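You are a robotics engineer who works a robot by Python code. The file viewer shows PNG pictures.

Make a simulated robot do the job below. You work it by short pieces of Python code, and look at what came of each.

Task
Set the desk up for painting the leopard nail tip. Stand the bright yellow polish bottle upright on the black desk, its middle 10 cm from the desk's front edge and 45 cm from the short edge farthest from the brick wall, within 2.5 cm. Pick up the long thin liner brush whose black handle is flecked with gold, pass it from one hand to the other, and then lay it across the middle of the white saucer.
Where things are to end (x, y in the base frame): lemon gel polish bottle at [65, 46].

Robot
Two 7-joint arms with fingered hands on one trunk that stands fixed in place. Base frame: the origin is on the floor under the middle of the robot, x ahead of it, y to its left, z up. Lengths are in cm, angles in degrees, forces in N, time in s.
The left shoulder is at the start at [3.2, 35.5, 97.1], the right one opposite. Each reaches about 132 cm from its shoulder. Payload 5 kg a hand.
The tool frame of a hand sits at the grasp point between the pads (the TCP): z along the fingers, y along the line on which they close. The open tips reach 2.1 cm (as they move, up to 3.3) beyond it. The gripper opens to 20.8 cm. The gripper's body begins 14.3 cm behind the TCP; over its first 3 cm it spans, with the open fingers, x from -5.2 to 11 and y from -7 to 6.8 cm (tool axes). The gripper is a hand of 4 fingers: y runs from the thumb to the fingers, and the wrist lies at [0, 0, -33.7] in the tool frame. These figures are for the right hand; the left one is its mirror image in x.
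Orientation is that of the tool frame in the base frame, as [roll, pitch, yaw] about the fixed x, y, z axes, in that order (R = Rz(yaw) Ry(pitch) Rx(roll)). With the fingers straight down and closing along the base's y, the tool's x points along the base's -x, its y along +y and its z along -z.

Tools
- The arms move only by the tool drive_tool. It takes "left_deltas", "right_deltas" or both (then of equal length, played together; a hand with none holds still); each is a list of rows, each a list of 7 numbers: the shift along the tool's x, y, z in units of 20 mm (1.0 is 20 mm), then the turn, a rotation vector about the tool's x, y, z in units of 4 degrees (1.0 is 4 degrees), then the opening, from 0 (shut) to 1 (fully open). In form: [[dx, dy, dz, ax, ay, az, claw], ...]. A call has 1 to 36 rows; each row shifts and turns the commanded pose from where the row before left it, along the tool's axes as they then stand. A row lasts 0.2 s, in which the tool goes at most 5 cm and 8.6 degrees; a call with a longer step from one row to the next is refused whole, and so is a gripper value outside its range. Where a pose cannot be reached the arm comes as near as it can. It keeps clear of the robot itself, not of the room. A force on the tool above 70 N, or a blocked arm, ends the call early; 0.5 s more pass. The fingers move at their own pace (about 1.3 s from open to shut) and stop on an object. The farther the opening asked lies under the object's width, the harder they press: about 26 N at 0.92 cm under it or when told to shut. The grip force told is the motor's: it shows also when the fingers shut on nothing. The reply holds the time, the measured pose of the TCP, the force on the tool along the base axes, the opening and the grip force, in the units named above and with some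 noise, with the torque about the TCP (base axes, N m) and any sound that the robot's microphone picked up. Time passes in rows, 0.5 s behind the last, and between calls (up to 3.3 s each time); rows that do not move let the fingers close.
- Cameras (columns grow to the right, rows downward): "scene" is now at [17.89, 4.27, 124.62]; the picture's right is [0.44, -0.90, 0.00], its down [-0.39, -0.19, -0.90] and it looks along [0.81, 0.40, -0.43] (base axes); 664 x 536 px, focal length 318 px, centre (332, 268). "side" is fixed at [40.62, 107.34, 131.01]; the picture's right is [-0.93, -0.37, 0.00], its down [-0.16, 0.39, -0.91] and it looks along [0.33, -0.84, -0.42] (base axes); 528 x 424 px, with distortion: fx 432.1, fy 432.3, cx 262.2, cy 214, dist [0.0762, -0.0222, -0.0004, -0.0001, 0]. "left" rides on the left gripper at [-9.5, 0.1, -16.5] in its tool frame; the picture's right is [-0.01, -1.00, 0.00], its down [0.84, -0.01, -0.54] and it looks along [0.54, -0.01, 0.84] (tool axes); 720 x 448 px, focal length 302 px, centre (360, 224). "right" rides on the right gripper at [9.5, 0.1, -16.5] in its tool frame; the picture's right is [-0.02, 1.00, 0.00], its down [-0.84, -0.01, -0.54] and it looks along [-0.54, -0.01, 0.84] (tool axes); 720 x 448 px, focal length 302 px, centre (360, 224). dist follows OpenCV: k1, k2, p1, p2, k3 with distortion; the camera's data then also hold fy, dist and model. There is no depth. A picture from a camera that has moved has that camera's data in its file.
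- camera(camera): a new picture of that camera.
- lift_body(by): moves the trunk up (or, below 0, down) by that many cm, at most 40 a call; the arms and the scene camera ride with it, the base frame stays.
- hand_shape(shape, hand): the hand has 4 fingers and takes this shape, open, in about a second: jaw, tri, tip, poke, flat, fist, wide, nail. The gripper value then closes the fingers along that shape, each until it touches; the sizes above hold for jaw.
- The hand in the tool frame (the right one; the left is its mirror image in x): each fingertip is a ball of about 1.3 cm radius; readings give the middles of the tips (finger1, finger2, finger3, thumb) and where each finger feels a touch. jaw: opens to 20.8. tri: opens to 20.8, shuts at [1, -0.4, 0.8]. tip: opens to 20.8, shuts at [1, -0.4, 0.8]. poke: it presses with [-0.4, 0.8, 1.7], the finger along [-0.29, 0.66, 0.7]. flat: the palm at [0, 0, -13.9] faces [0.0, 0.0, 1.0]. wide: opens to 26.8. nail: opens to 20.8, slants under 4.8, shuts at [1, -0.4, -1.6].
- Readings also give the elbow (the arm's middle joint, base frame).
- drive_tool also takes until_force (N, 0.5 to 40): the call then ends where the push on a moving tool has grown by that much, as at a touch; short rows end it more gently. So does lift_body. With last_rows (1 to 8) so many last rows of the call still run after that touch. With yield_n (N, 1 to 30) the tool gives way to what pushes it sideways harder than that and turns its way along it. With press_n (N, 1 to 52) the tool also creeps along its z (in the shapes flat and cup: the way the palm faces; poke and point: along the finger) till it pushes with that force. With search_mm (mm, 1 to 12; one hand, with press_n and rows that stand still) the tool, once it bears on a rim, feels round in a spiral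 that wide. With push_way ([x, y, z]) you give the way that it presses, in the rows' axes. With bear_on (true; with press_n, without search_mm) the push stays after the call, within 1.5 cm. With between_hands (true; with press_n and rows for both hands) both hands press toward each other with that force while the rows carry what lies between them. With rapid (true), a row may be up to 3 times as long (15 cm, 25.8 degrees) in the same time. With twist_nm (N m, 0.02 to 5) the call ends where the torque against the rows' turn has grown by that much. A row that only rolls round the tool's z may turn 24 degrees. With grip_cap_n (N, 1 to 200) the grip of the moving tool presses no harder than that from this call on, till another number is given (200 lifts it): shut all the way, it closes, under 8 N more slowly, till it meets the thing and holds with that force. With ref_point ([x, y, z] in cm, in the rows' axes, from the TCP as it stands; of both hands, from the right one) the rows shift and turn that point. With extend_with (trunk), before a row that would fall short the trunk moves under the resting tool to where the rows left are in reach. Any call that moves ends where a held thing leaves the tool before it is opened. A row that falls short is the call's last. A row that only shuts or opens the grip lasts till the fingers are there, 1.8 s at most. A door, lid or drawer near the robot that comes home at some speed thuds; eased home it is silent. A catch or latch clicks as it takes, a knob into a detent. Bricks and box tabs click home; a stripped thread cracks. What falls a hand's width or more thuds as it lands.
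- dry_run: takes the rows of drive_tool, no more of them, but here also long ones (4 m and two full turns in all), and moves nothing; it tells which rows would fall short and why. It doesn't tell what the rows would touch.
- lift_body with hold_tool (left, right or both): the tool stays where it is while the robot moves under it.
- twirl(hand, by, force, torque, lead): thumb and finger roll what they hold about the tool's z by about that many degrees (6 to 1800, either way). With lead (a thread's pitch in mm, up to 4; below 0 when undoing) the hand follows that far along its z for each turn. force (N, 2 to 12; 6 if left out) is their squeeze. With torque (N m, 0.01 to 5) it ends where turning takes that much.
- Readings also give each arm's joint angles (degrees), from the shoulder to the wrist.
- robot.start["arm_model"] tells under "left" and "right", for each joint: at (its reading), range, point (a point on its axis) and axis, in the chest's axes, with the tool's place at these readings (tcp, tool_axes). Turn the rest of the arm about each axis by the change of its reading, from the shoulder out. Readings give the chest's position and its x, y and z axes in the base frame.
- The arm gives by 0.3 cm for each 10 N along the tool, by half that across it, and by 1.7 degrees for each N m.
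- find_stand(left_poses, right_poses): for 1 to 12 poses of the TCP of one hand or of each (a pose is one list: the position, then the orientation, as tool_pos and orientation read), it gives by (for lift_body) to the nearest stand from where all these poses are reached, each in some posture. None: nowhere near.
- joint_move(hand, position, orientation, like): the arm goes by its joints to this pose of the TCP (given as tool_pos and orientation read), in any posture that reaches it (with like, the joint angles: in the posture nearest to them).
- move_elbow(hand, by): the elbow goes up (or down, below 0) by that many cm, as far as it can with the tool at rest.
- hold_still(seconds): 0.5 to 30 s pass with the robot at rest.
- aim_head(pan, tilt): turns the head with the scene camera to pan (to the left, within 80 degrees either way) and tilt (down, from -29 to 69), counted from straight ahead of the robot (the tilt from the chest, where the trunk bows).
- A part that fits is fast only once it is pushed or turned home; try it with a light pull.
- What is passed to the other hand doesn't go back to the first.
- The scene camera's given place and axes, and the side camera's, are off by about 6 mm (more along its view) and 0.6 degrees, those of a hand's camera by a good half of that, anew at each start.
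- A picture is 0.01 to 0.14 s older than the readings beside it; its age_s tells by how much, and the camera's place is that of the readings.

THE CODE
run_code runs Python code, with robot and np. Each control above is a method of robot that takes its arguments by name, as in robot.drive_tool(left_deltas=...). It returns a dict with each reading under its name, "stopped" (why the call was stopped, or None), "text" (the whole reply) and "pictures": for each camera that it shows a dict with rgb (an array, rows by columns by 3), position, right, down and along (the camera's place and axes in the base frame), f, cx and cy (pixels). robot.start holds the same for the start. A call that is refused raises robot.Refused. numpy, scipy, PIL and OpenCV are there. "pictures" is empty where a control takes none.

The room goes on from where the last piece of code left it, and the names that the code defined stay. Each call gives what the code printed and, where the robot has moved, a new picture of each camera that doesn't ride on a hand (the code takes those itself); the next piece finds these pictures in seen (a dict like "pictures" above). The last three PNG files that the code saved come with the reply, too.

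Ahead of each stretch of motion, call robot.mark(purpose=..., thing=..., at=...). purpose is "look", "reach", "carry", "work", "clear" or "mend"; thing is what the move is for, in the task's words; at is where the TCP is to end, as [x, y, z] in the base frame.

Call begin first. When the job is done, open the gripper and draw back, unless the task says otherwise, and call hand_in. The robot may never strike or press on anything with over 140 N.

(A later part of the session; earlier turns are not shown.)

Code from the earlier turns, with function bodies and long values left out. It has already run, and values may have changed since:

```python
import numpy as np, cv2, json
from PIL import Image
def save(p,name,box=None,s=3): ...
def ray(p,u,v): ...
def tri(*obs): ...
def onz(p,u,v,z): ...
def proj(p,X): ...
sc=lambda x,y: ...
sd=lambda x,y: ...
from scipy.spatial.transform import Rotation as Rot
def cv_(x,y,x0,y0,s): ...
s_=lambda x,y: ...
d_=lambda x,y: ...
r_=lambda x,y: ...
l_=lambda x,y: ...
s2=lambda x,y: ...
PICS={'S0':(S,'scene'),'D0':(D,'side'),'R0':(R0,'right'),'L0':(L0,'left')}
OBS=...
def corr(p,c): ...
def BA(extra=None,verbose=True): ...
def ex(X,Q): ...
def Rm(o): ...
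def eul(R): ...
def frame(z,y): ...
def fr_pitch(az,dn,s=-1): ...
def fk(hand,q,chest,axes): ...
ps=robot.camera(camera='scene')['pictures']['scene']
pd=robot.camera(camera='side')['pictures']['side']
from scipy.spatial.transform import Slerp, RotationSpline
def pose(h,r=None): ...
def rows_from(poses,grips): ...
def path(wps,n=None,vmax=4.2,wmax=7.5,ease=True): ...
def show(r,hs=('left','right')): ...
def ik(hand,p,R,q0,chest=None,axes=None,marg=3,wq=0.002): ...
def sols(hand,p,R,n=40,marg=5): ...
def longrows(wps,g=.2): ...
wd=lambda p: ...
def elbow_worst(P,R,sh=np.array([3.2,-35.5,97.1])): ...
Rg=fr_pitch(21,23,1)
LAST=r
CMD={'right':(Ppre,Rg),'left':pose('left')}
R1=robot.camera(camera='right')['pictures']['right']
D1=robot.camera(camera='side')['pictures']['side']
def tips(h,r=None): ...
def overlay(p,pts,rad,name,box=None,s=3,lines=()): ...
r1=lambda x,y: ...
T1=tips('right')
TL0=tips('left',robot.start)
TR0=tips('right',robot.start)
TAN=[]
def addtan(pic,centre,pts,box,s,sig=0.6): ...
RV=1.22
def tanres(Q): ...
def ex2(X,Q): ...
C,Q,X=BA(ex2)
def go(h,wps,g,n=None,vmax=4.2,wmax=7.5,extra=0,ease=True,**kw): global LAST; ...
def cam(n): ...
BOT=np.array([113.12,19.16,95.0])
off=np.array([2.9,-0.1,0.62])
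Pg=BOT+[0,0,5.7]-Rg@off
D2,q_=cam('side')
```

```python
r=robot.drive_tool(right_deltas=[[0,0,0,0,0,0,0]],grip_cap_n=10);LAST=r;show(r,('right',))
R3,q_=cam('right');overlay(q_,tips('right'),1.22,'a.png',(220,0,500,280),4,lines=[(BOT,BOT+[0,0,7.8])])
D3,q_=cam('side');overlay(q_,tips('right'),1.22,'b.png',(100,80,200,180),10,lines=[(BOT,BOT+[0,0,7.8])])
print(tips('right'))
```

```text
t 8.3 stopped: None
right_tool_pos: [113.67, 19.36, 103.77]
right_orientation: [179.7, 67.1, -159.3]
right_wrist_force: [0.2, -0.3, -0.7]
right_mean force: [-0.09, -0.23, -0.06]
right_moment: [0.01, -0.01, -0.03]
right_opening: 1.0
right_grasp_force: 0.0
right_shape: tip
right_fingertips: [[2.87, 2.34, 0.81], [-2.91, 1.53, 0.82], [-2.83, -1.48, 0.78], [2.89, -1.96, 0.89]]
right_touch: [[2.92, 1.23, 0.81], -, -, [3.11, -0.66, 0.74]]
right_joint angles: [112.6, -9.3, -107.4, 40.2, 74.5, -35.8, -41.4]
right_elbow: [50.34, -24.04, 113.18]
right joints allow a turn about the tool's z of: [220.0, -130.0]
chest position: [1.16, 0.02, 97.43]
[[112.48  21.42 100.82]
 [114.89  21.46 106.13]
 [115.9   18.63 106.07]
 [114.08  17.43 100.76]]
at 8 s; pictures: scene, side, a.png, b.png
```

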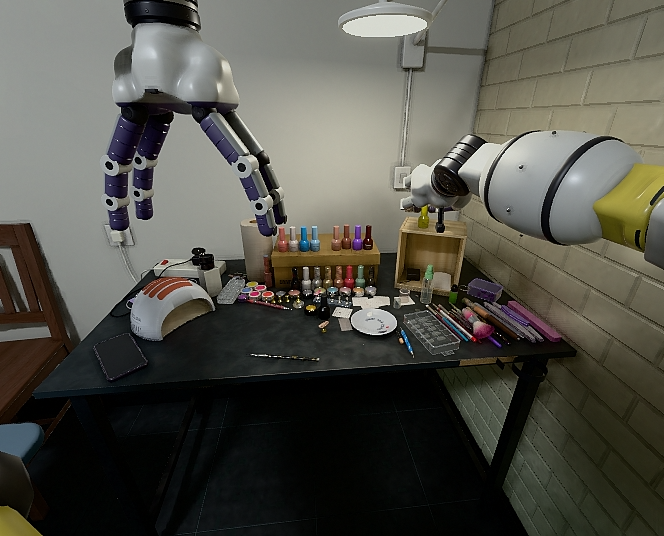

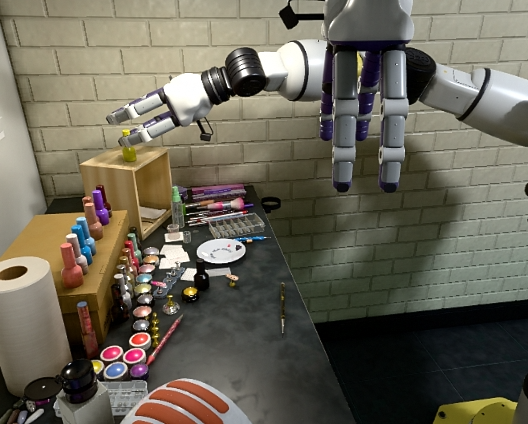

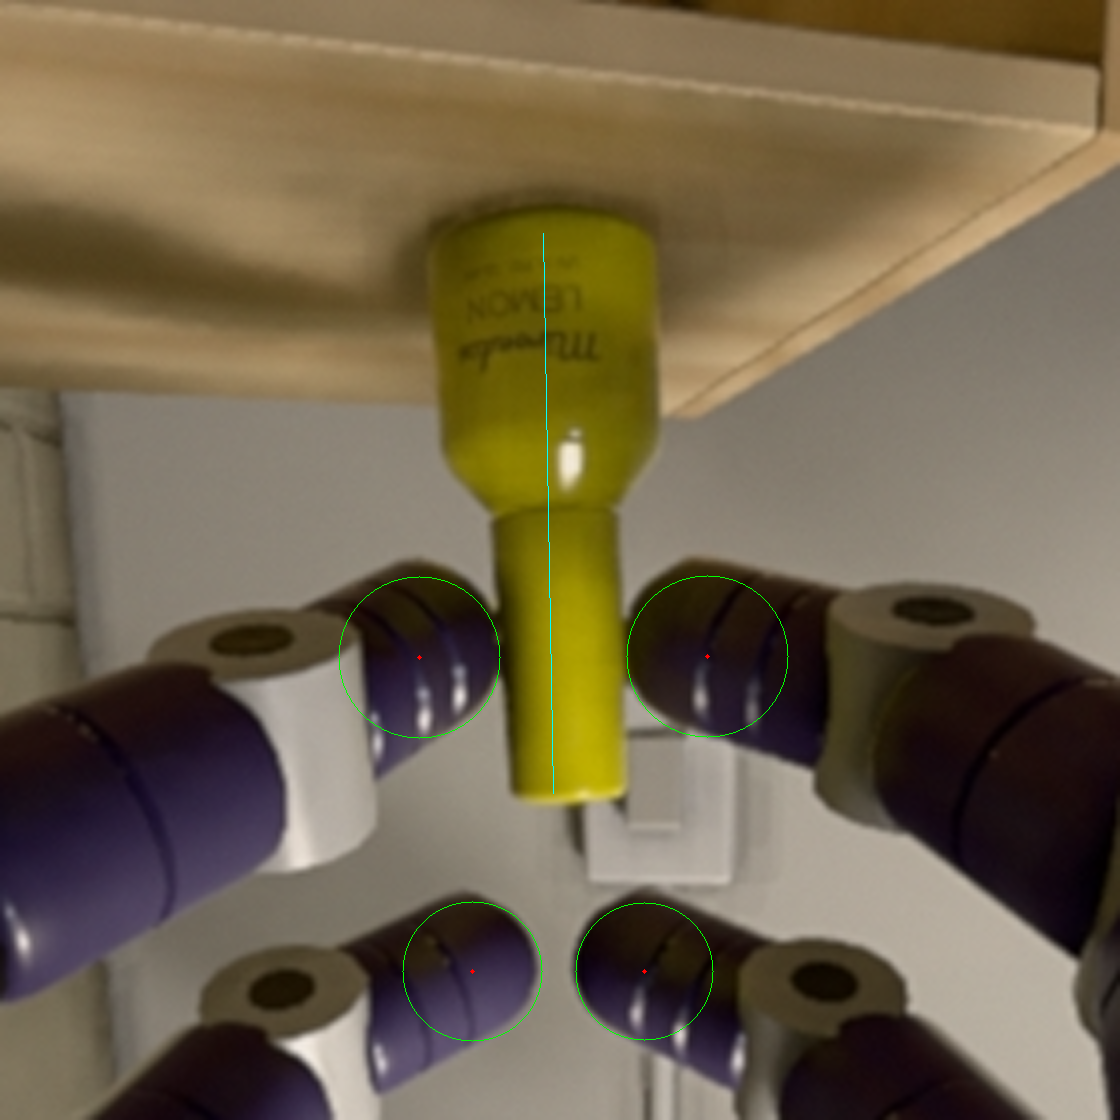

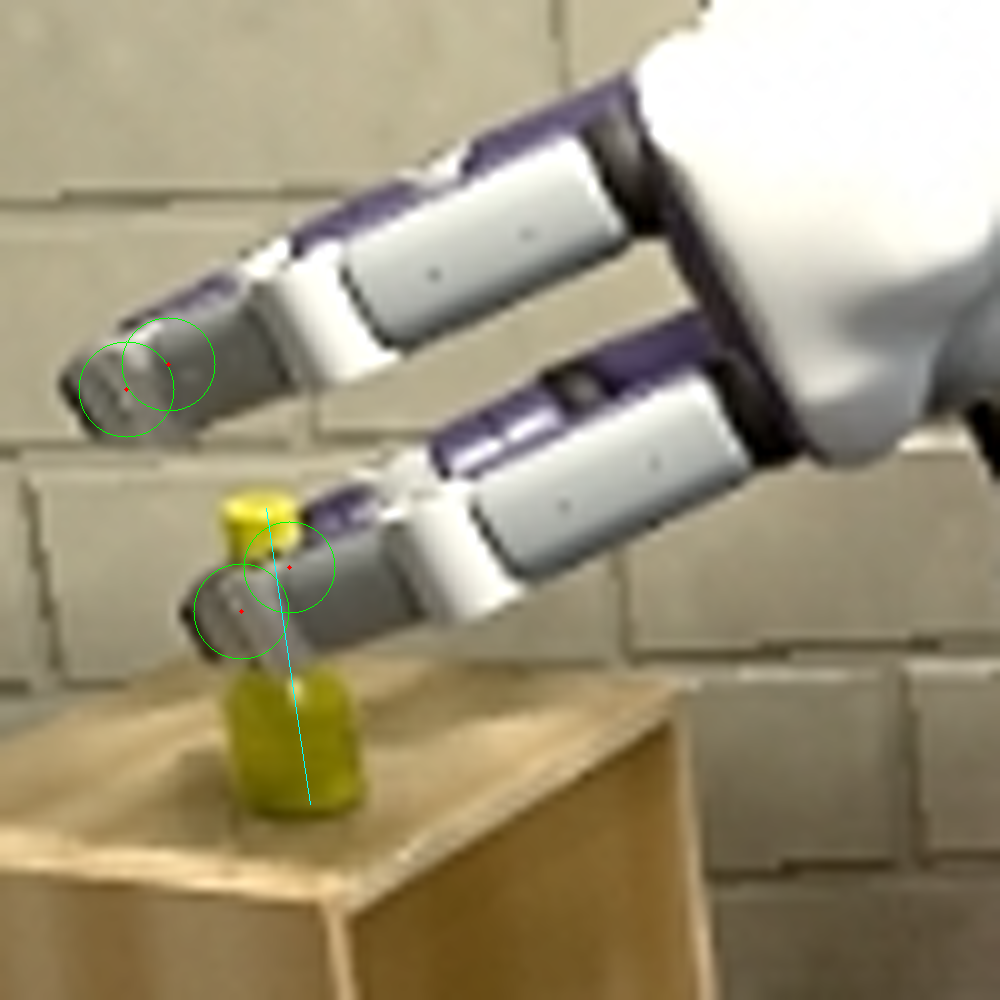

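```python
Rp=fr_pitch(62,23,1)
TG=np.array([65.5,46.2,75.05])
hold_off=np.array([2.9,0.15,0.7])
Pp=TG+[0,0,5.75]-Rp@hold_off
robot.mark(purpose='carry',thing='bright yellow polish bottle',at=[float(v) for v in Pp])
Pl=Pg+[-0.6,-0.2,3]
rows=[[0,0,0,0,0,0,0]]*2+rows_from(path([(Pg,Rg),(Pl,Rg)],n=4),[0]*4)
r=robot.drive_tool(right_deltas=rows);LAST=r;show(r,('right',));CMD['right']=(Pl,Rg)
R3,q_=cam('right');overlay(q_,tips('right'),1.22,'a.png',(220,0,500,280),4)
D3,q_=cam('side');overlay(q_,tips('right'),1.22,'b.png',(100,80,200,180),10)
```

```text
t 9.8 stopped: None
right_tool_pos: [113.01, 19.2, 106.68]
right_orientation: [179.8, 67.0, -159.2]
right_wrist_force: [-0.5, 0.1, -0.7]
right_moment: [0.02, 0.07, 0.02]
right_opening: 0.75
right_grasp_force: 9.8
right_shape: tip
right_fingertips: [[2.89, 2.17, 0.78], [-2.94, 1.03, 0.68], [-2.83, -1.0, 0.73], [3.03, -1.69, 0.78]]
right_touch: [[3.0, 1.26, 0.8], -, -, [3.12, -0.7, 0.73]]
right_joint angles: [114.0, -9.0, -105.4, 40.0, 75.8, -37.7, -43.8]
right_elbow: [49.55, -23.84, 114.5]
right joints allow a turn about the tool's z of: [220.0, -130.0]
chest position: [1.17, 0.02, 97.43]
at 10 s; pictures: scene, side, a.png, b.png
```

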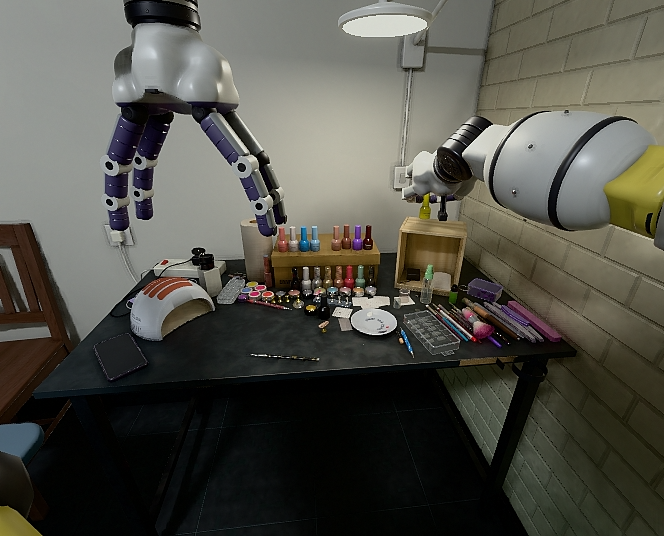

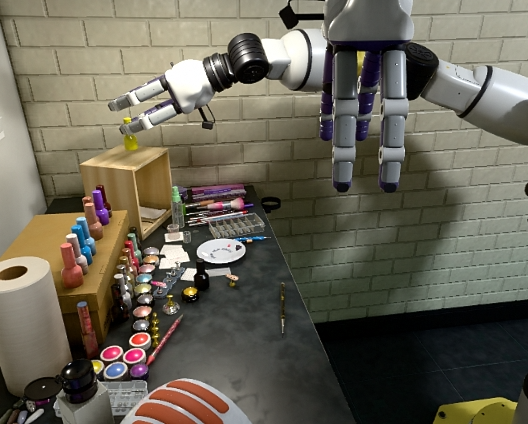

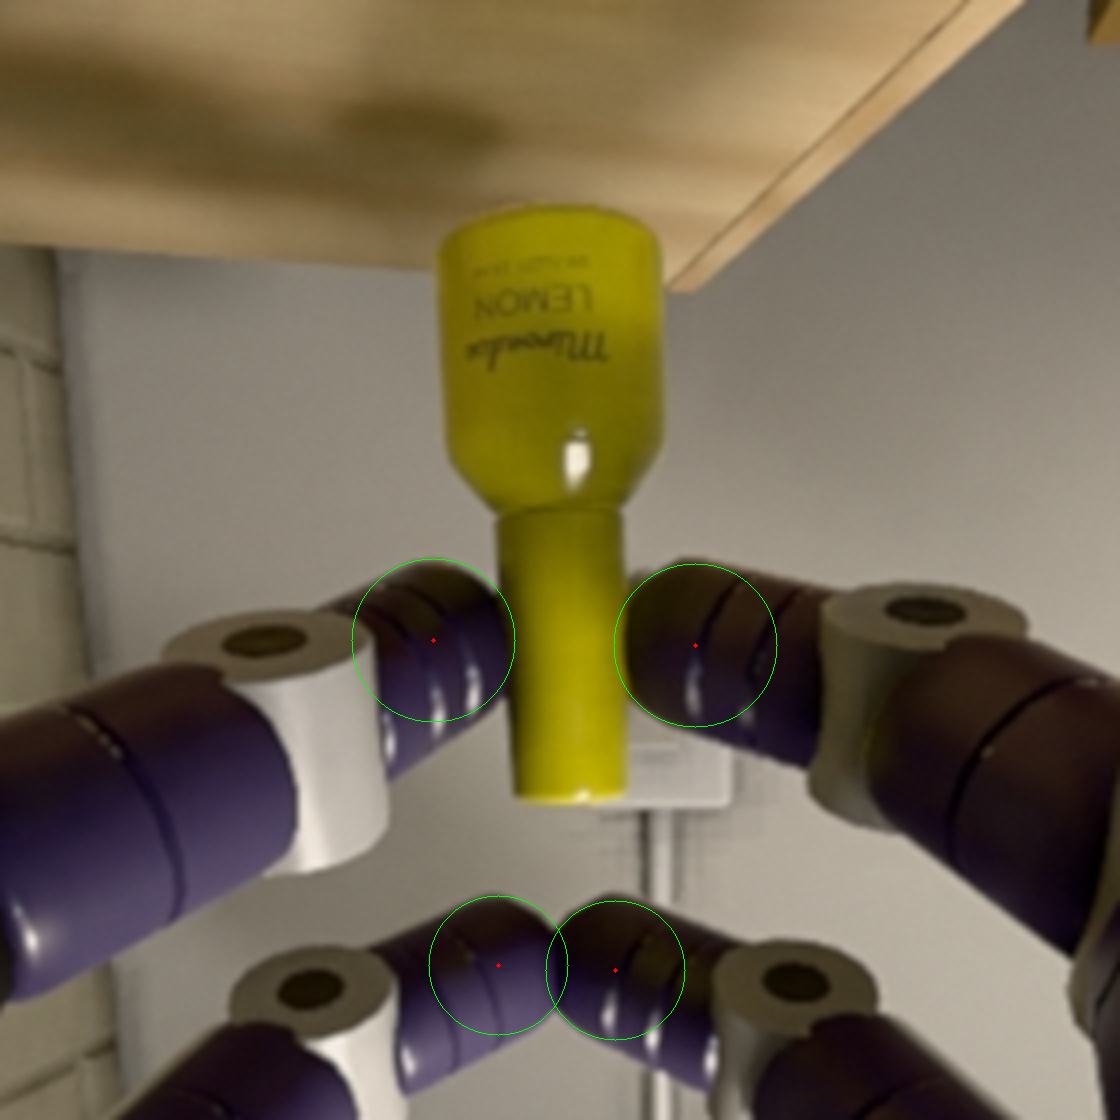

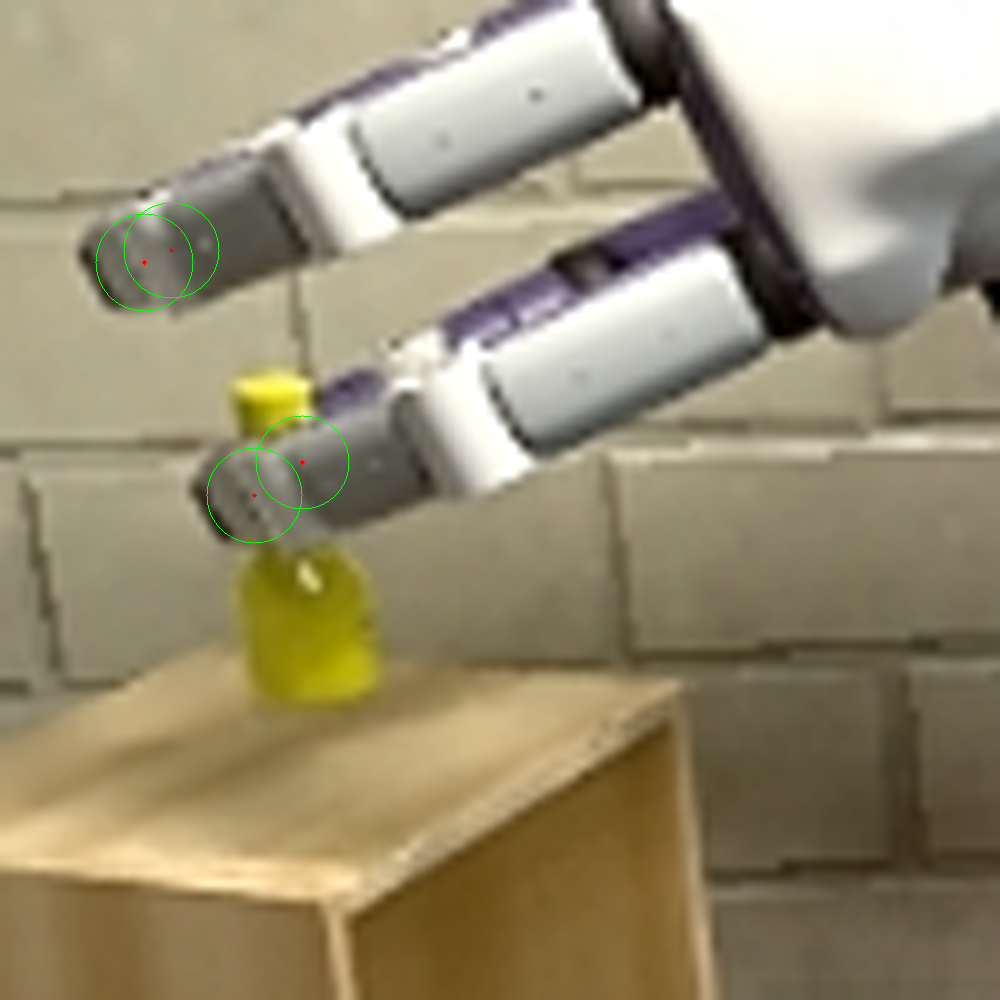

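```python
hold_off=np.array([2.95,0.25,0.7])
Pp=TG+[0,0,5.8]-Rp@hold_off
print(Pp)
w=[(np.array([96,29,106.]),fr_pitch(28,23,1)),(np.array([77,43,96.]),fr_pitch(48,23,1)),(Pp+[0,0,1.0],Rp)]
pp=path([CMD['right']]+w,vmax=3.6)
for p,R in pp:
    wr,L,dw=elbow_worst(p,R);print(p.round(1),wr.round(1),round(L,1),round(dw,1),round(R[2,2],3),round(R[2,1],3))
d=robot.dry_run(right_deltas=rows_from(pp,[0]*40));print(d['text'])
assert 'every row' in d['text'] and min(elbow_worst(*w_)[2] for w_ in pp)>13
r=go('right',w,0,vmax=3.6)
print(wd(r['right_elbow']))
R4,q_=cam('right');overlay(q_,tips('right'),1.22,'a.png',(120,0,600,280),3,lines=[(TG,TG+[0,0,7.8])])
D4,q_=cam('side');overlay(q_,tips('right'),1.22,'b.png',(200,200,380,380),6,lines=[(TG,TG+[0,0,7.8])])
```

```text
[65.96 46.53 83.84]
[113.   19.3 106.6] [ 84.    8.1 119.8] 94.6 21.4 -0.391 0.0
[112.   19.8 106.6] [ 83.1   8.5 119.8] 94.0 20.7 -0.391 0.0
[109.7  21.  106.6] [ 81.    9.3 119.8] 92.6 19.4 -0.391 0.0
[106.5  22.7 106.5] [ 78.   10.5 119.7] 90.6 18.3 -0.391 -0.0
[103.3  24.5 106.4] [ 75.1  11.7 119.6] 88.9 17.7 -0.391 -0.0
[100.3  26.3 106.3] [ 72.3  12.9 119.4] 87.3 17.4 -0.391 0.0
[ 97.3  28.2 106.1] [ 69.7  14.  119.3] 85.8 17.3 -0.391 0.0
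[ 94.4  30.1 105.8] [ 67.3  15.  119. ] 84.5 17.4 -0.391 -0.0
[ 91.6  32.2 105.1] [ 65.1  16.1 118.2] 83.3 17.6 -0.391 -0.0
[ 88.8  34.5 103.9] [ 63.1  17.1 117.1] 82.2 17.9 -0.391 -0.0
[ 86.2  36.7 102.4] [ 61.4  18.1 115.6] 81.2 18.2 -0.391 -0.0
[ 83.5  38.9 100.7] [ 59.7  19.  113.9] 80.3 18.5 -0.391 -0.0
[81.  40.8 98.9] [ 58.3  19.6 112.1] 79.3 18.7 -0.391 0.0
[78.4 42.3 97. ] [ 56.9  19.9 110.2] 78.3 18.7 -0.391 -0.0
[75.8 43.5 95.1] [ 55.7  19.9 108.3] 77.1 18.4 -0.391 -0.0
[73.3 44.5 92.9] [ 54.5  19.9 106.1] 76.0 18.1 -0.391 0.0
[70.8 45.4 90.4] [ 53.4  19.7 103.6] 74.9 17.9 -0.391 0.0
[68.4 46.1 87.7] [ 52.3  19.5 100.9] 73.9 17.6 -0.391 0.0
[66.7 46.4 85.7] [51.7 19.3 98.9] 73.2 17.4 -0.391 0.0
[66.  46.5 84.8] [51.4 19.1 98. ] 72.9 17.2 -0.391 0.0
every row is in reach
right fingertips at the last pose, as now bent (base frame): [[63.9, 47.3, 82.0], [66.0, 48.6, 87.4], [67.8, 47.7, 87.4], [67.3, 45.4, 81.9]]
t 14.1 stopped: None
right_tool_pos: [65.99, 46.66, 85.0]
right_orientation: [179.9, 67.2, -118.3]
right_wrist_force: [0.3, 0.1, -0.9]
right_moment: [0.0, 0.03, 0.03]
right_opening: 0.75
right_grasp_force: 10.8
right_shape: tip
right_fingertips: [[2.89, 2.17, 0.78], [-2.94, 1.03, 0.68], [-2.83, -1.0, 0.73], [3.03, -1.69, 0.78]]
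right_touch: [[2.84, 1.2, 0.84], -, -, [3.16, -0.71, 0.6]]
right_joint angles: [109.7, -6.3, -104.7, 93.1, 32.7, -31.5, -4.6]
right_elbow: [51.63, -26.41, 110.6]
right joints allow a turn about the tool's z of: [180.0, -60.0]
chest position: [1.25, 0.06, 97.03]
err [0.03 0.13 0.16]
19.698839999999997
at 14 s; pictures: scene, side, a.png, b.png
```

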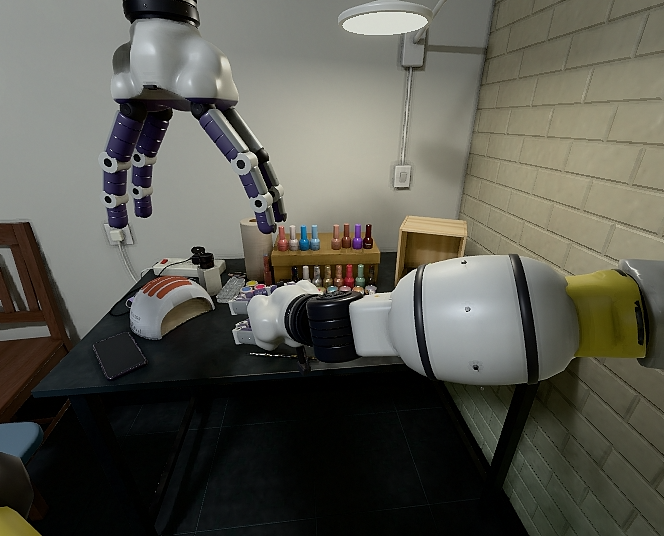

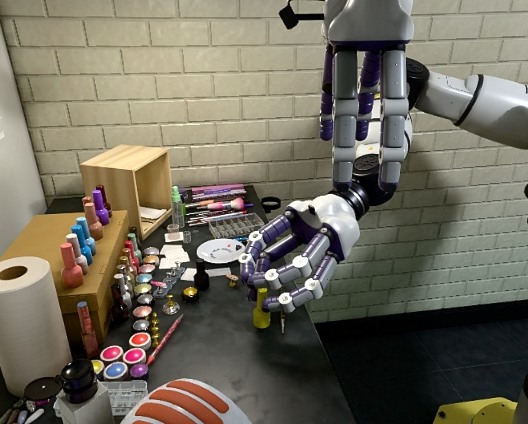

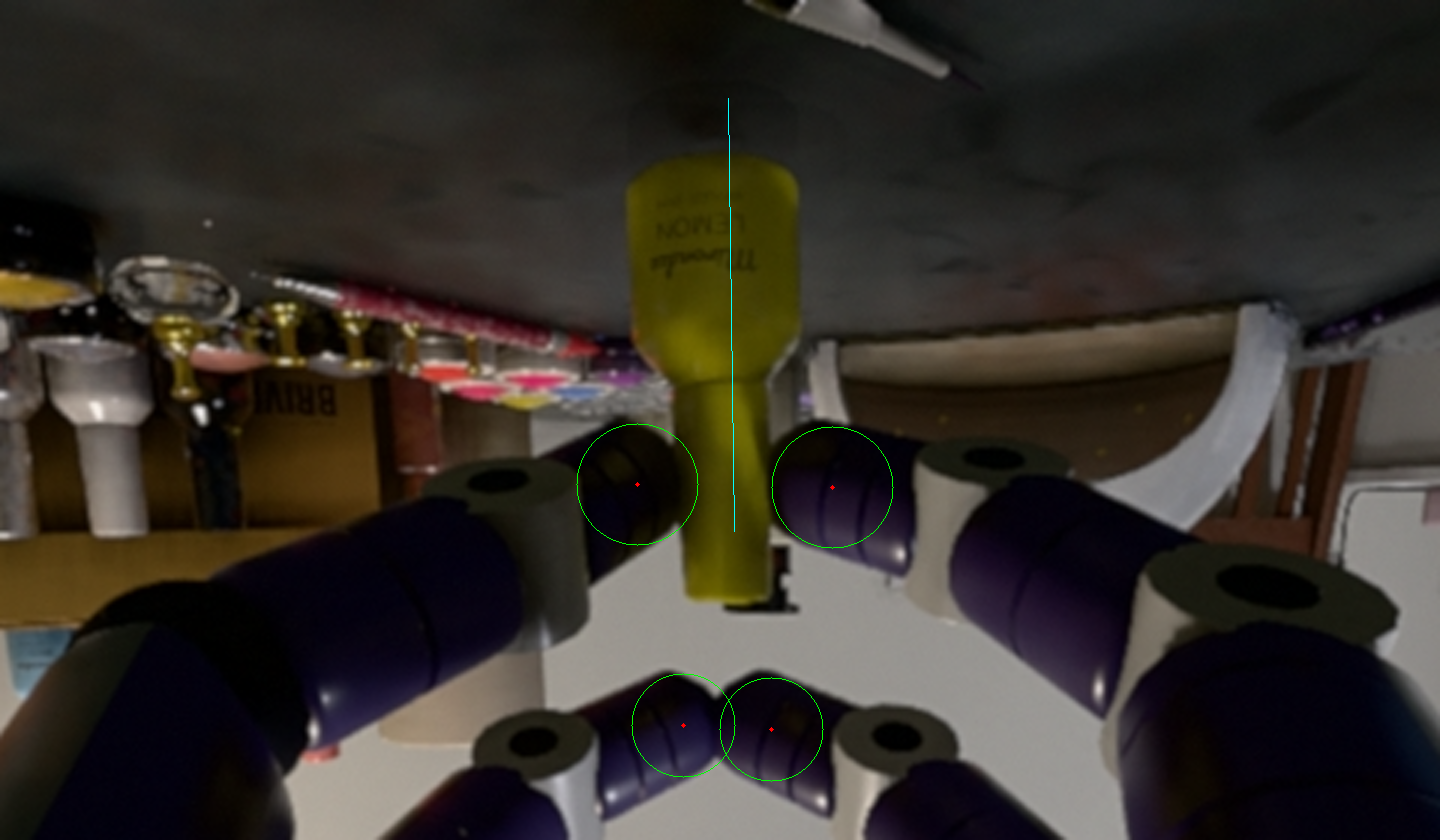

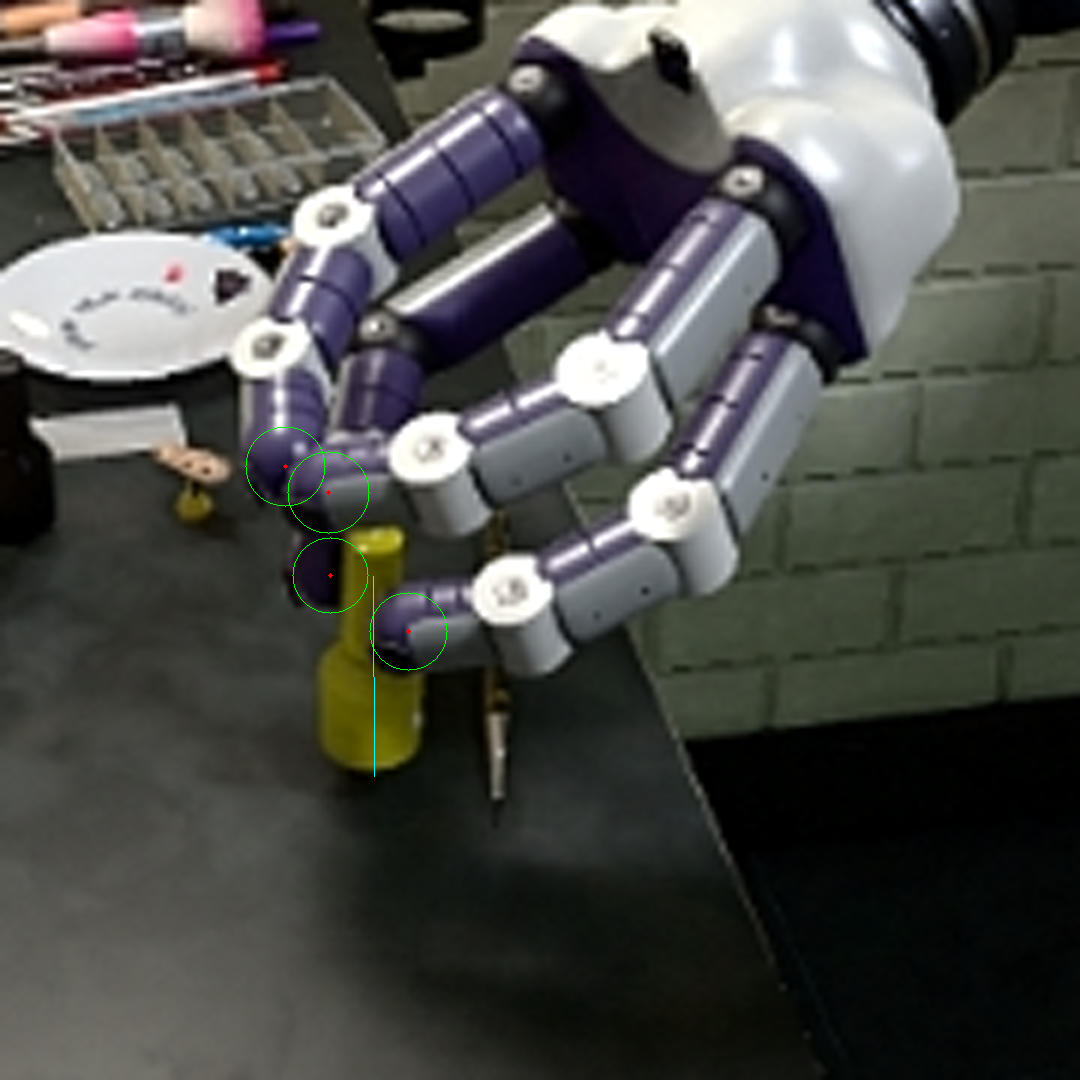

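```python
r=go('right',[(Pp+[-0.2,-0.15,-0.45],Rp)],0,n=6,ease=False,until_force=2)
R5,q_=cam('right');overlay(q_,tips('right'),1.22,'a.png',(220,0,500,280),4,lines=[(TG,TG+[0,0,7.8])])
D5,q_=cam('side');overlay(q_,tips('right'),1.22,'b.png',(220,260,320,360),9,lines=[(TG,TG+[0,0,7.8])])
```

```text
t 16.1 stopped: stopped in row 6 (right hand): the force on the tool changed by as much as was asked; the commanded pose now lies on the row's line, as far along as the tool got
right_tool_pos: [65.93, 46.37, 83.65]
right_orientation: [179.7, 67.0, -118.4]
right_wrist_force: [1.7, -0.4, 0.6]
right_moment: [0.01, 0.0, 0.0]
right_opening: 0.75
right_grasp_force: 9.9
right_shape: tip
right_fingertips: [[2.89, 2.17, 0.78], [-2.94, 1.03, 0.68], [-2.83, -1.0, 0.73], [2.92, -1.64, 0.78]]
right_touch: [[2.95, 1.22, 0.77], -, -, [3.07, -0.67, 0.74]]
right_joint angles: [108.4, -6.2, -104.9, 93.4, 31.4, -31.9, -4.5]
right_elbow: [51.75, -26.51, 109.53]
right joints allow a turn about the tool's z of: [180.0, -60.0]
chest position: [1.25, 0.04, 97.03]
stopped in row 6 (right hand): the force on the tool changed by as much as was asked; the commanded pose now lies on the row's line, as far along as the tool got
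err [ 0.17 -0.01  0.26]
at 16 s; pictures: scene, side, a.png, b.png
```

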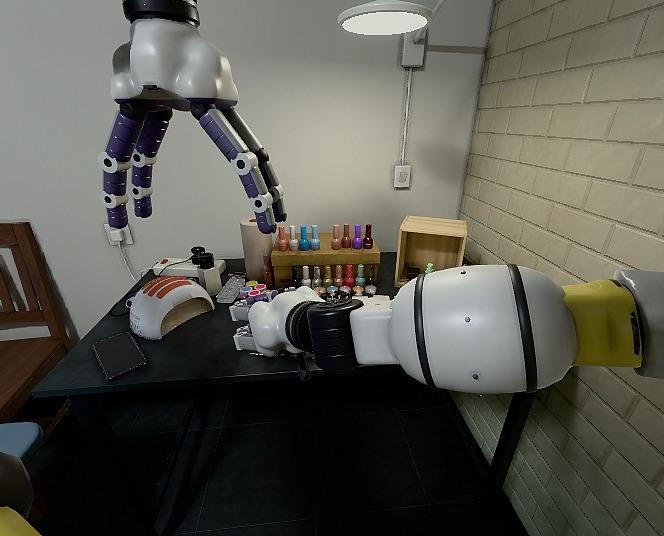

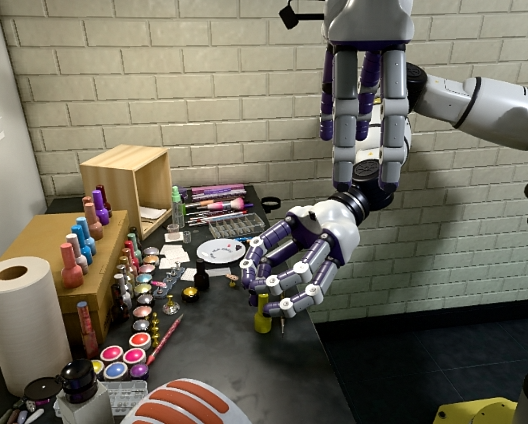

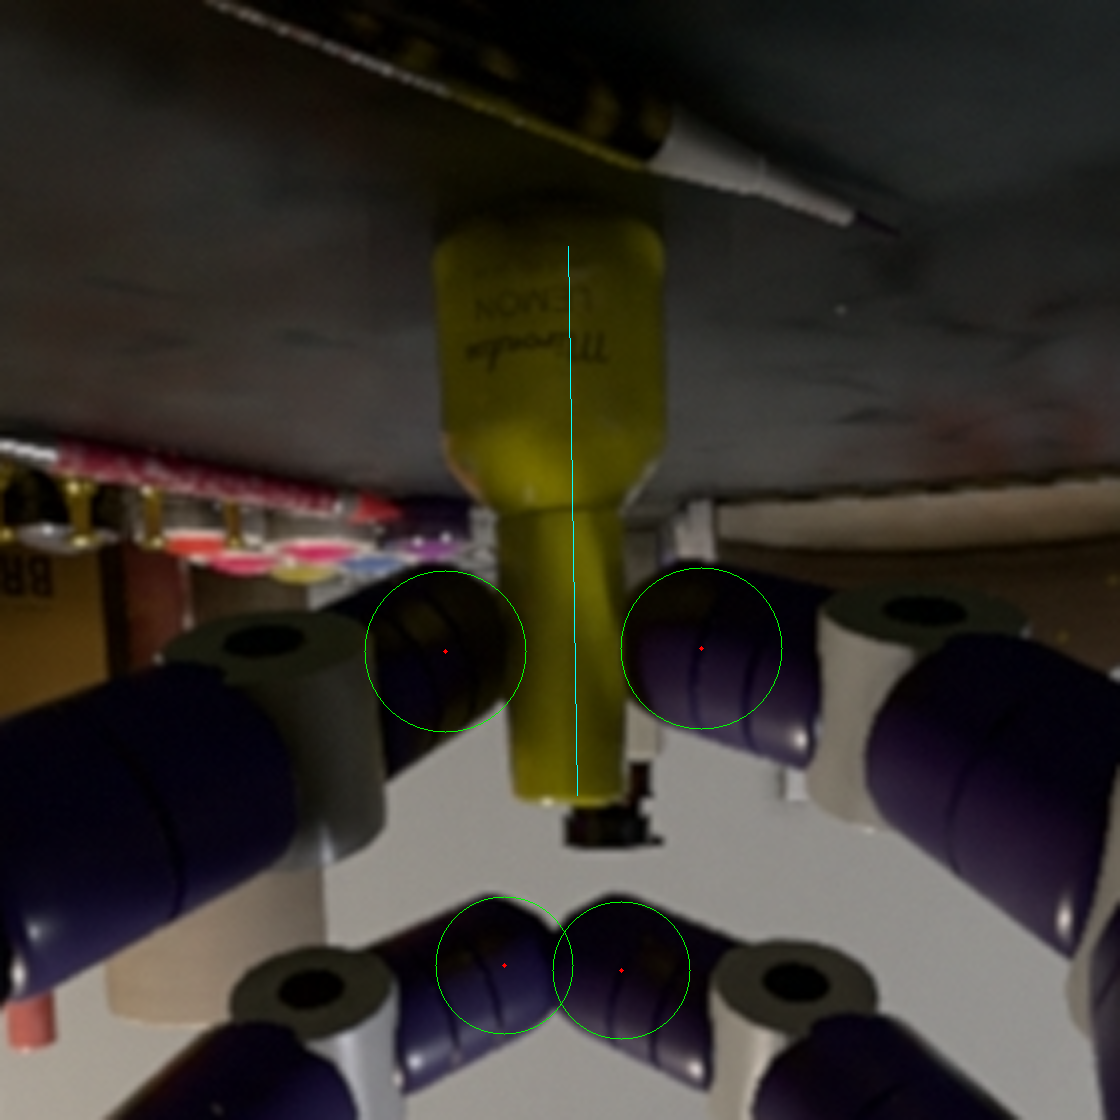

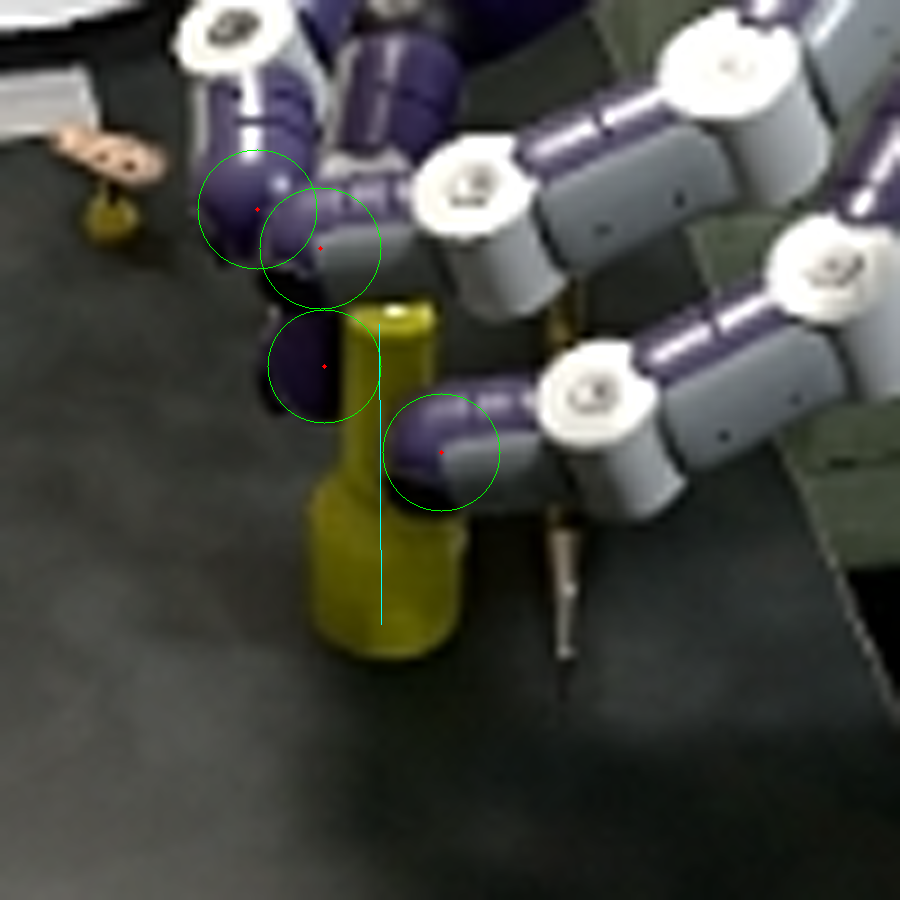

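```python
bd=X['brush_ferr']-X['brush_end'];bd[2]=0;bd/=np.linalg.norm(bd)
BE=X['brush_end'].copy()
Rpick=frame([0,0,-1],np.cross([0,0,-1],bd));print(Rpick)
Ppick=BE+bd*(2.3-2.9);Ppick[2]=75.05
p0,R0_=CMD['right']
hd=lambda a:np.array([np.cos(np.radians(a)),np.sin(np.radians(a)),0])
W3=(np.array([50,33,91.]),fr_pitch(45,32,1))
wR=[(p0-6*hd(62)+[0,0,2.5],fr_pitch(60,24,1)),W3]
pp=path([CMD['right']]+wR)
for p,R in pp:
    wr,L,dw=elbow_worst(p,R);print(p.round(1),wr.round(1),round(L,1),round(dw,1))
HP=np.array([70,39,88.]);Rh=fr_pitch(45,40,1);poff=np.array([2.9,0,0.8])
Ph=HP-Rh@poff
Rs=fr_pitch(15,40,1);Ps=np.array([85.1,24.3,77.0])-1.7*hd(15)-Rs@poff
print(elbow_worst(Ph,Rh),elbow_worst(Ps,Rs))
print(robot.dry_run(right_deltas=rows_from(pp,[.25]*40)+longrows([W3,(Ph,Rh),(Ps+[0,0,8],Rs),(Ps,Rs)]))['text'])
RLh=frame([0,0,-1],np.cross([0,0,-1],-hd(45)));PLh=HP+hd(45)*10.9
print(robot.dry_run(left_deltas=longrows([pose('left'),(Ppick+[0,0,15],Rpick),(Ppick,Rpick),(Ppick+[0,0,12],Rpick),(PLh,RLh)]))['text'])
```

```text
[[-0.33  0.94  0.  ]
 [ 0.94  0.33  0.  ]
 [ 0.    0.   -1.  ]]
[65.9 46.4 83.6] [51.3 19.  96.8] 72.7 17.1
[65.5 45.3 84.1] [50.8 18.1 97.4] 71.7 16.3
[64.5 43.1 85.2] [49.5 16.1 98.6] 69.3 14.6
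[62.5 40.4 86.5] [ 46.9  14.  100.4] 66.1 13.0
[60.1 38.1 87.8] [ 43.4  12.8 102.4] 63.1 12.6
[57.2 36.  88.9] [ 39.3  12.2 104.7] 60.3 13.2
[53.8 34.3 90. ] [ 34.7  12.3 106.9] 58.0 14.9
[51.2 33.3 90.7] [ 31.3  12.6 108.3] 56.8 16.5
[50. 33. 91.] [ 29.8  12.8 108.9] 56.4 17.4
(array([ 52.63,  21.63, 112.4 ]), np.float64(77.0794903354672), np.float64(20.340022582568043)) (array([ 59.73,  17.5 , 101.4 ]), np.float64(77.61060596662738), np.float64(16.070953149241937))
every row is in reach
right fingertips at the last pose, as now bent (base frame): [[82.9, 26.1, 77.1], [86.7, 25.9, 81.6], [87.2, 23.9, 81.6], [83.9, 22.3, 77.1]]
left hand would fall short: row 1, 2, 3, 4 (row 1: the arm would meet the other arm; short by 13.0 cm and 40.0 degrees; another posture of the arm reaches the last pose; with extend_with the robot looks for a place from which the rows are in reach)
left fingertips at the last pose, as now bent (base frame): [[71.5, 57.0, 87.1], [67.4, 52.9, 87.1], [84.0, 36.4, 87.1], [88.1, 40.5, 87.1]]
at 16 s; pictures: scene, side
```

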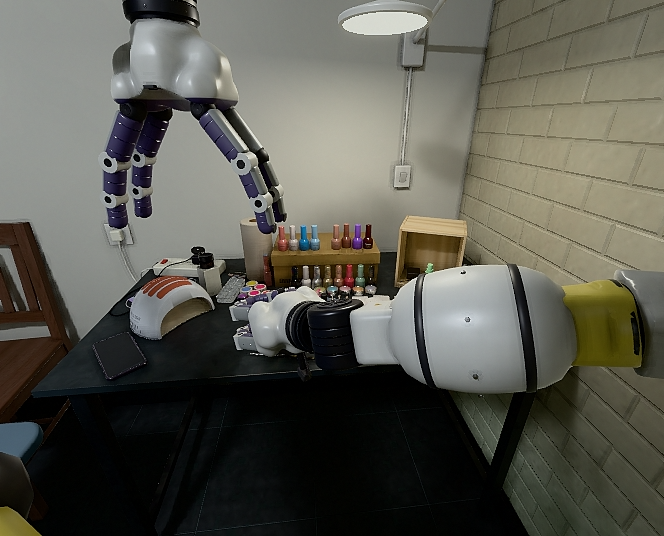

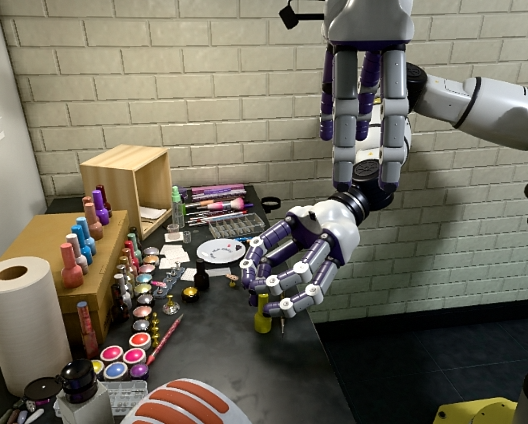

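```python
robot.mark(purpose='clear',thing='bright yellow polish bottle',at=[float(v) for v in W3[0]])
rows=[[0,0,0,0,0,0,.22]]+rows_from(pp,[.22]*40)
r=robot.drive_tool(right_deltas=rows);LAST=r;show(r);CMD['right']=W3
print(wd(r['right_elbow']),pose('right')[0]-W3[0])
R6,q_=cam('right');overlay(q_,[],1.22,'a.png',None,2,lines=[(TG,TG+[0,0,7.8])])
D6,q_=cam('side');overlay(q_,[],1.22,'b.png',(220,260,320,360),9,lines=[(TG,TG+[0,0,7.8])])
print(robot.dry_run(left_deltas=longrows([pose('left'),(Ppick+[0,0,15],Rpick),(Ppick,Rpick),(Ppick+[0,0,12],Rpick),(PLh,RLh)]))['text'])
```

```text
t 19.2 stopped: None
left_tool_pos: [51.68, 43.37, 111.75]
left_orientation: [180.0, 0.0, -161.1]
left_wrist_force: [0.1, 0.3, 0.3]
left_moment: [-0.01, -0.01, 0.01]
left_opening: 20.78
left_grasp_force: 0.1
left_shape: tip
left_fingertips: [[-2.81, 11.67, 0.84], [2.89, 11.76, 0.82], [2.91, -11.8, 0.78], [-2.83, -11.72, 0.75]]
left_joint angles: [-3.5, 141.5, 32.5, 99.5, -35.8, 96.2, -39.7]
left_elbow: [10.96, 65.7, 137.44]
right_tool_pos: [49.95, 33.01, 90.99]
right_orientation: [-179.3, 58.4, -134.3]
right_wrist_force: [0.2, 0.0, -0.6]
right_moment: [0.03, 0.0, -0.01]
right_opening: 4.62
right_grasp_force: 0.0
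right_shape: tip
right_fingertips: [[2.82, 3.51, 0.81], [-2.86, 3.43, 0.76], [-2.99, -3.57, 0.8], [2.82, -3.63, 0.81]]
right_joint angles: [125.1, -3.4, -94.9, 118.9, 52.6, -63.9, 8.3]
right_elbow: [46.16, -28.7, 123.45]
right joints allow a turn about the tool's z of: [220.0, -130.0]
chest position: [1.17, 0.06, 96.98]
20.621800000000004 [-0.05  0.01 -0.01]
every row is in reach
left fingertips at the last pose, as now bent (base frame): [[71.6, 57.0, 87.1], [67.4, 52.9, 87.1], [84.0, 36.3, 87.1], [88.1, 40.4, 87.1]]
at 19 s; pictures: scene, side, a.png, b.png
```

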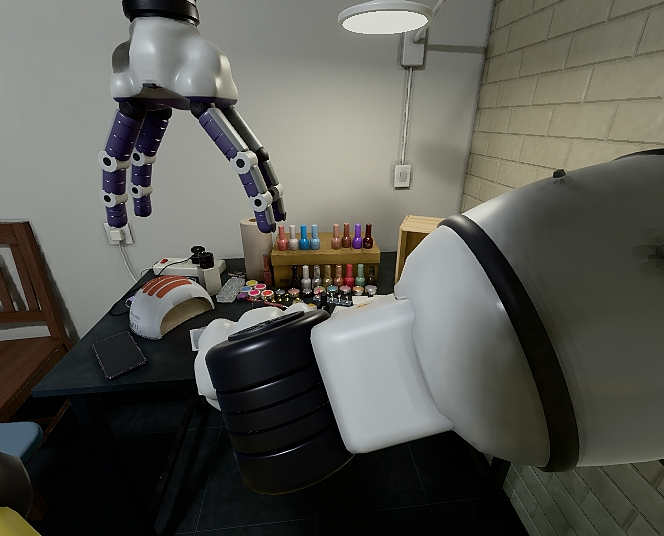

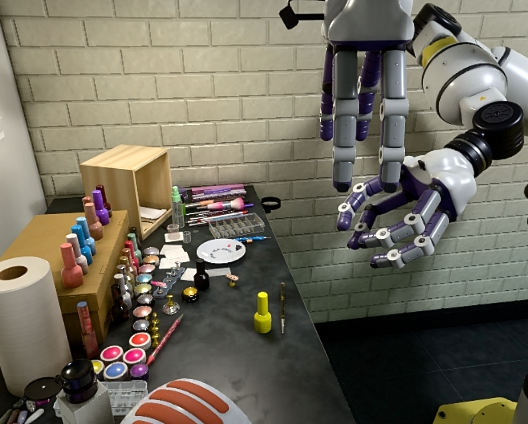

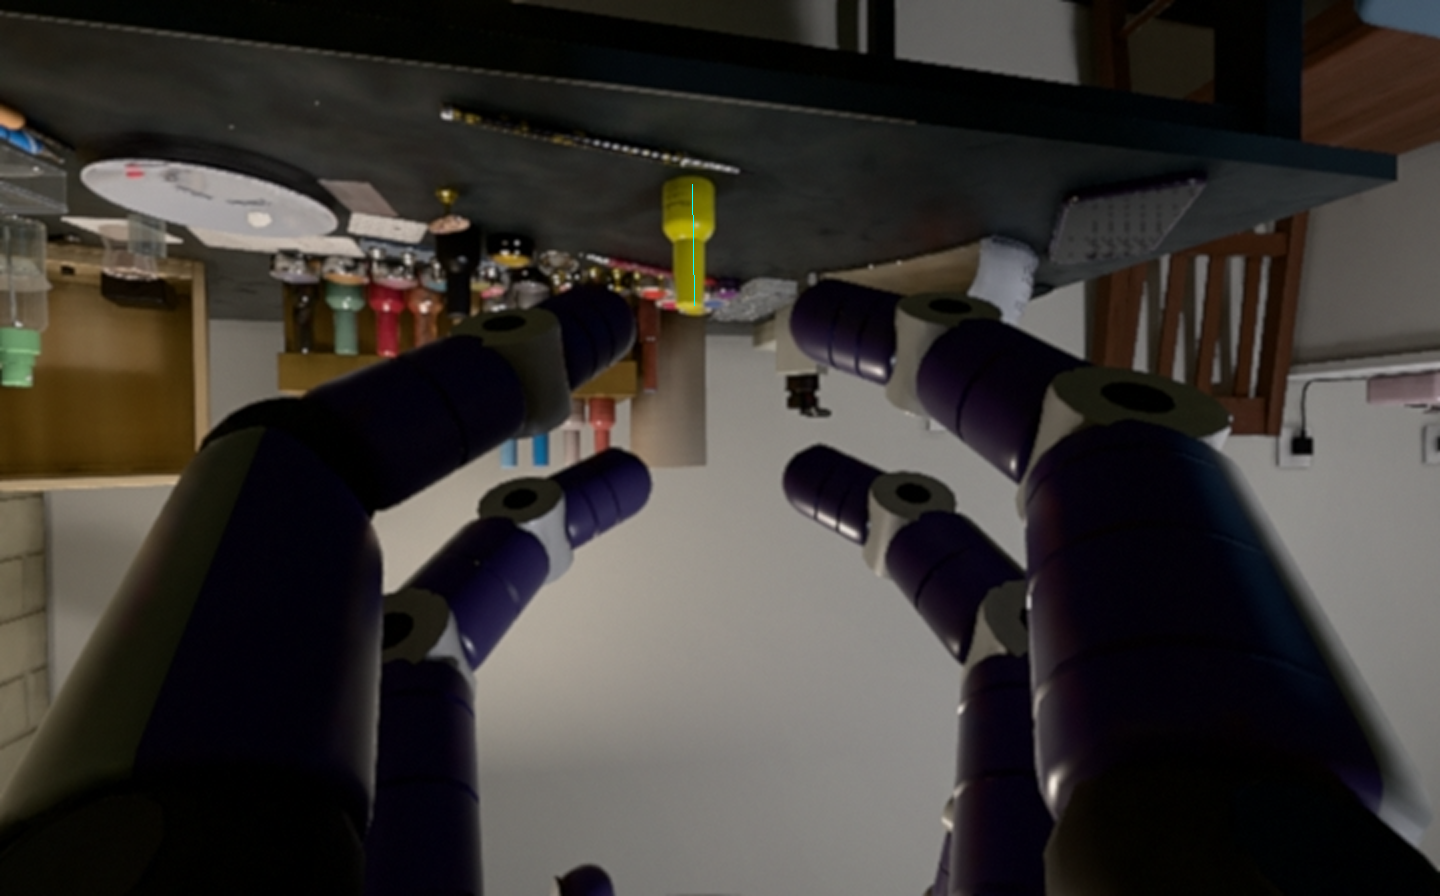

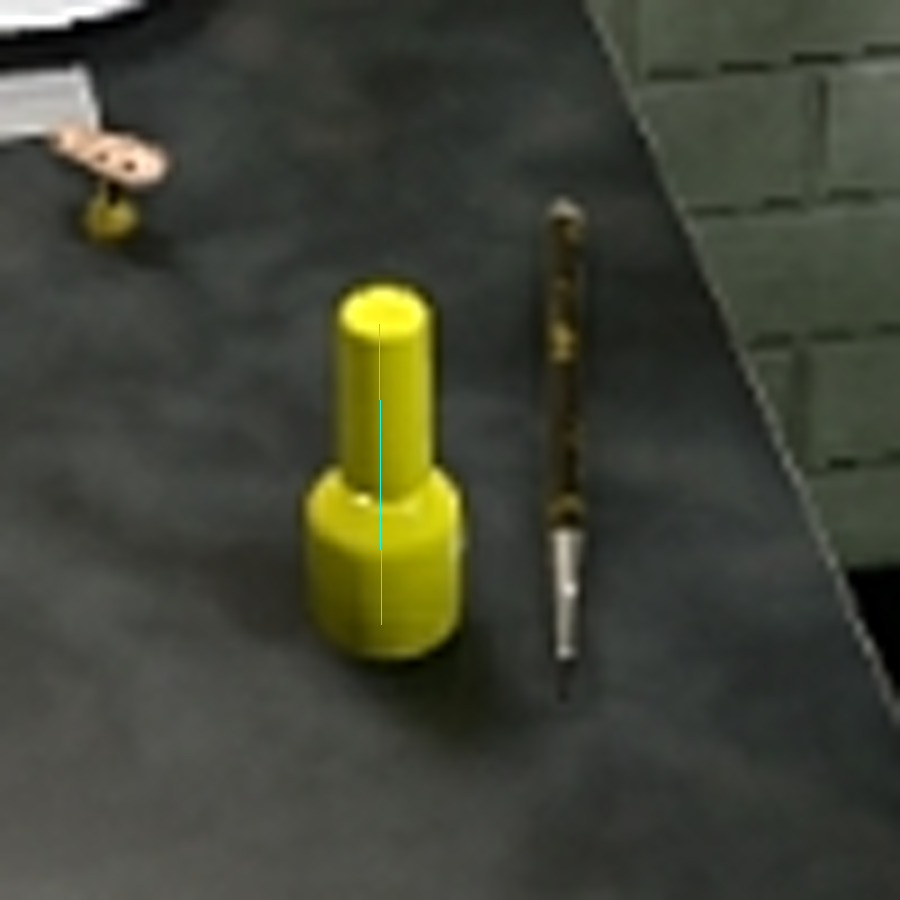

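```python
robot.mark(purpose='reach',thing='liner brush',at=[float(v) for v in Ppick])
robot.hand_shape(shape='nail',hand='left')
CMD['left']=pose('left')
Rmid=Slerp([0,1],Rot.from_matrix([CMD['left'][1],Rpick]))(0.62).as_matrix()
w=[(np.array([64.5,32.5,102.]),Rmid),(Ppick+[0,0,5],Rpick)]
pp=path([CMD['left']]+w)
print(len(pp),robot.dry_run(left_deltas=rows_from(pp,[.1]*40))['text'])
r=go('left',w,lambda m:np.r_[np.linspace(.85,.1,7),[.1]*(m-7)])
L7,q_=cam('left');overlay(q_,tips('left'),1.22,'a.png',None,2,lines=[(X['brush_end'],X['brush_ferr'])])
D7,q_=cam('side');overlay(q_,tips('left'),1.22,'b.png',(220,210,350,340),8)
R7,q_=cam('right');overlay(q_,tips('left'),1.22,'c.png',(120,10,400,200),5)
```

```text
17 every row is in reach
left fingertips at the last pose, as now bent (base frame): [[79.0, 31.4, 79.1], [77.1, 36.8, 79.1], [55.0, 29.1, 79.1], [56.9, 23.6, 79.1]]
t 23.9 stopped: None
left_tool_pos: [66.66, 30.25, 80.0]
left_orientation: [-180.0, 0.1, 109.0]
left_wrist_force: [-0.7, 0.0, -0.9]
left_moment: [-0.03, 0.01, -0.01]
left_opening: 1.99
left_grasp_force: 0.1
left_shape: nail
left_fingertips: [[-2.98, 2.27, -1.61], [2.93, 2.24, -1.56], [2.92, -2.3, -1.6], [-2.91, -2.34, -1.52]]
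left_joint angles: [-47.7, 140.6, 56.8, 104.3, -62.1, 78.3, -107.8]
left_elbow: [36.48, 65.67, 121.82]
left joints allow a turn about the tool's z of: [70.0, -280.0]
chest position: [1.15, 0.0, 96.98]
err [-0.26 -0.04 -0.05]
at 24 s; pictures: scene, side, a.png, b.png, c.png
```

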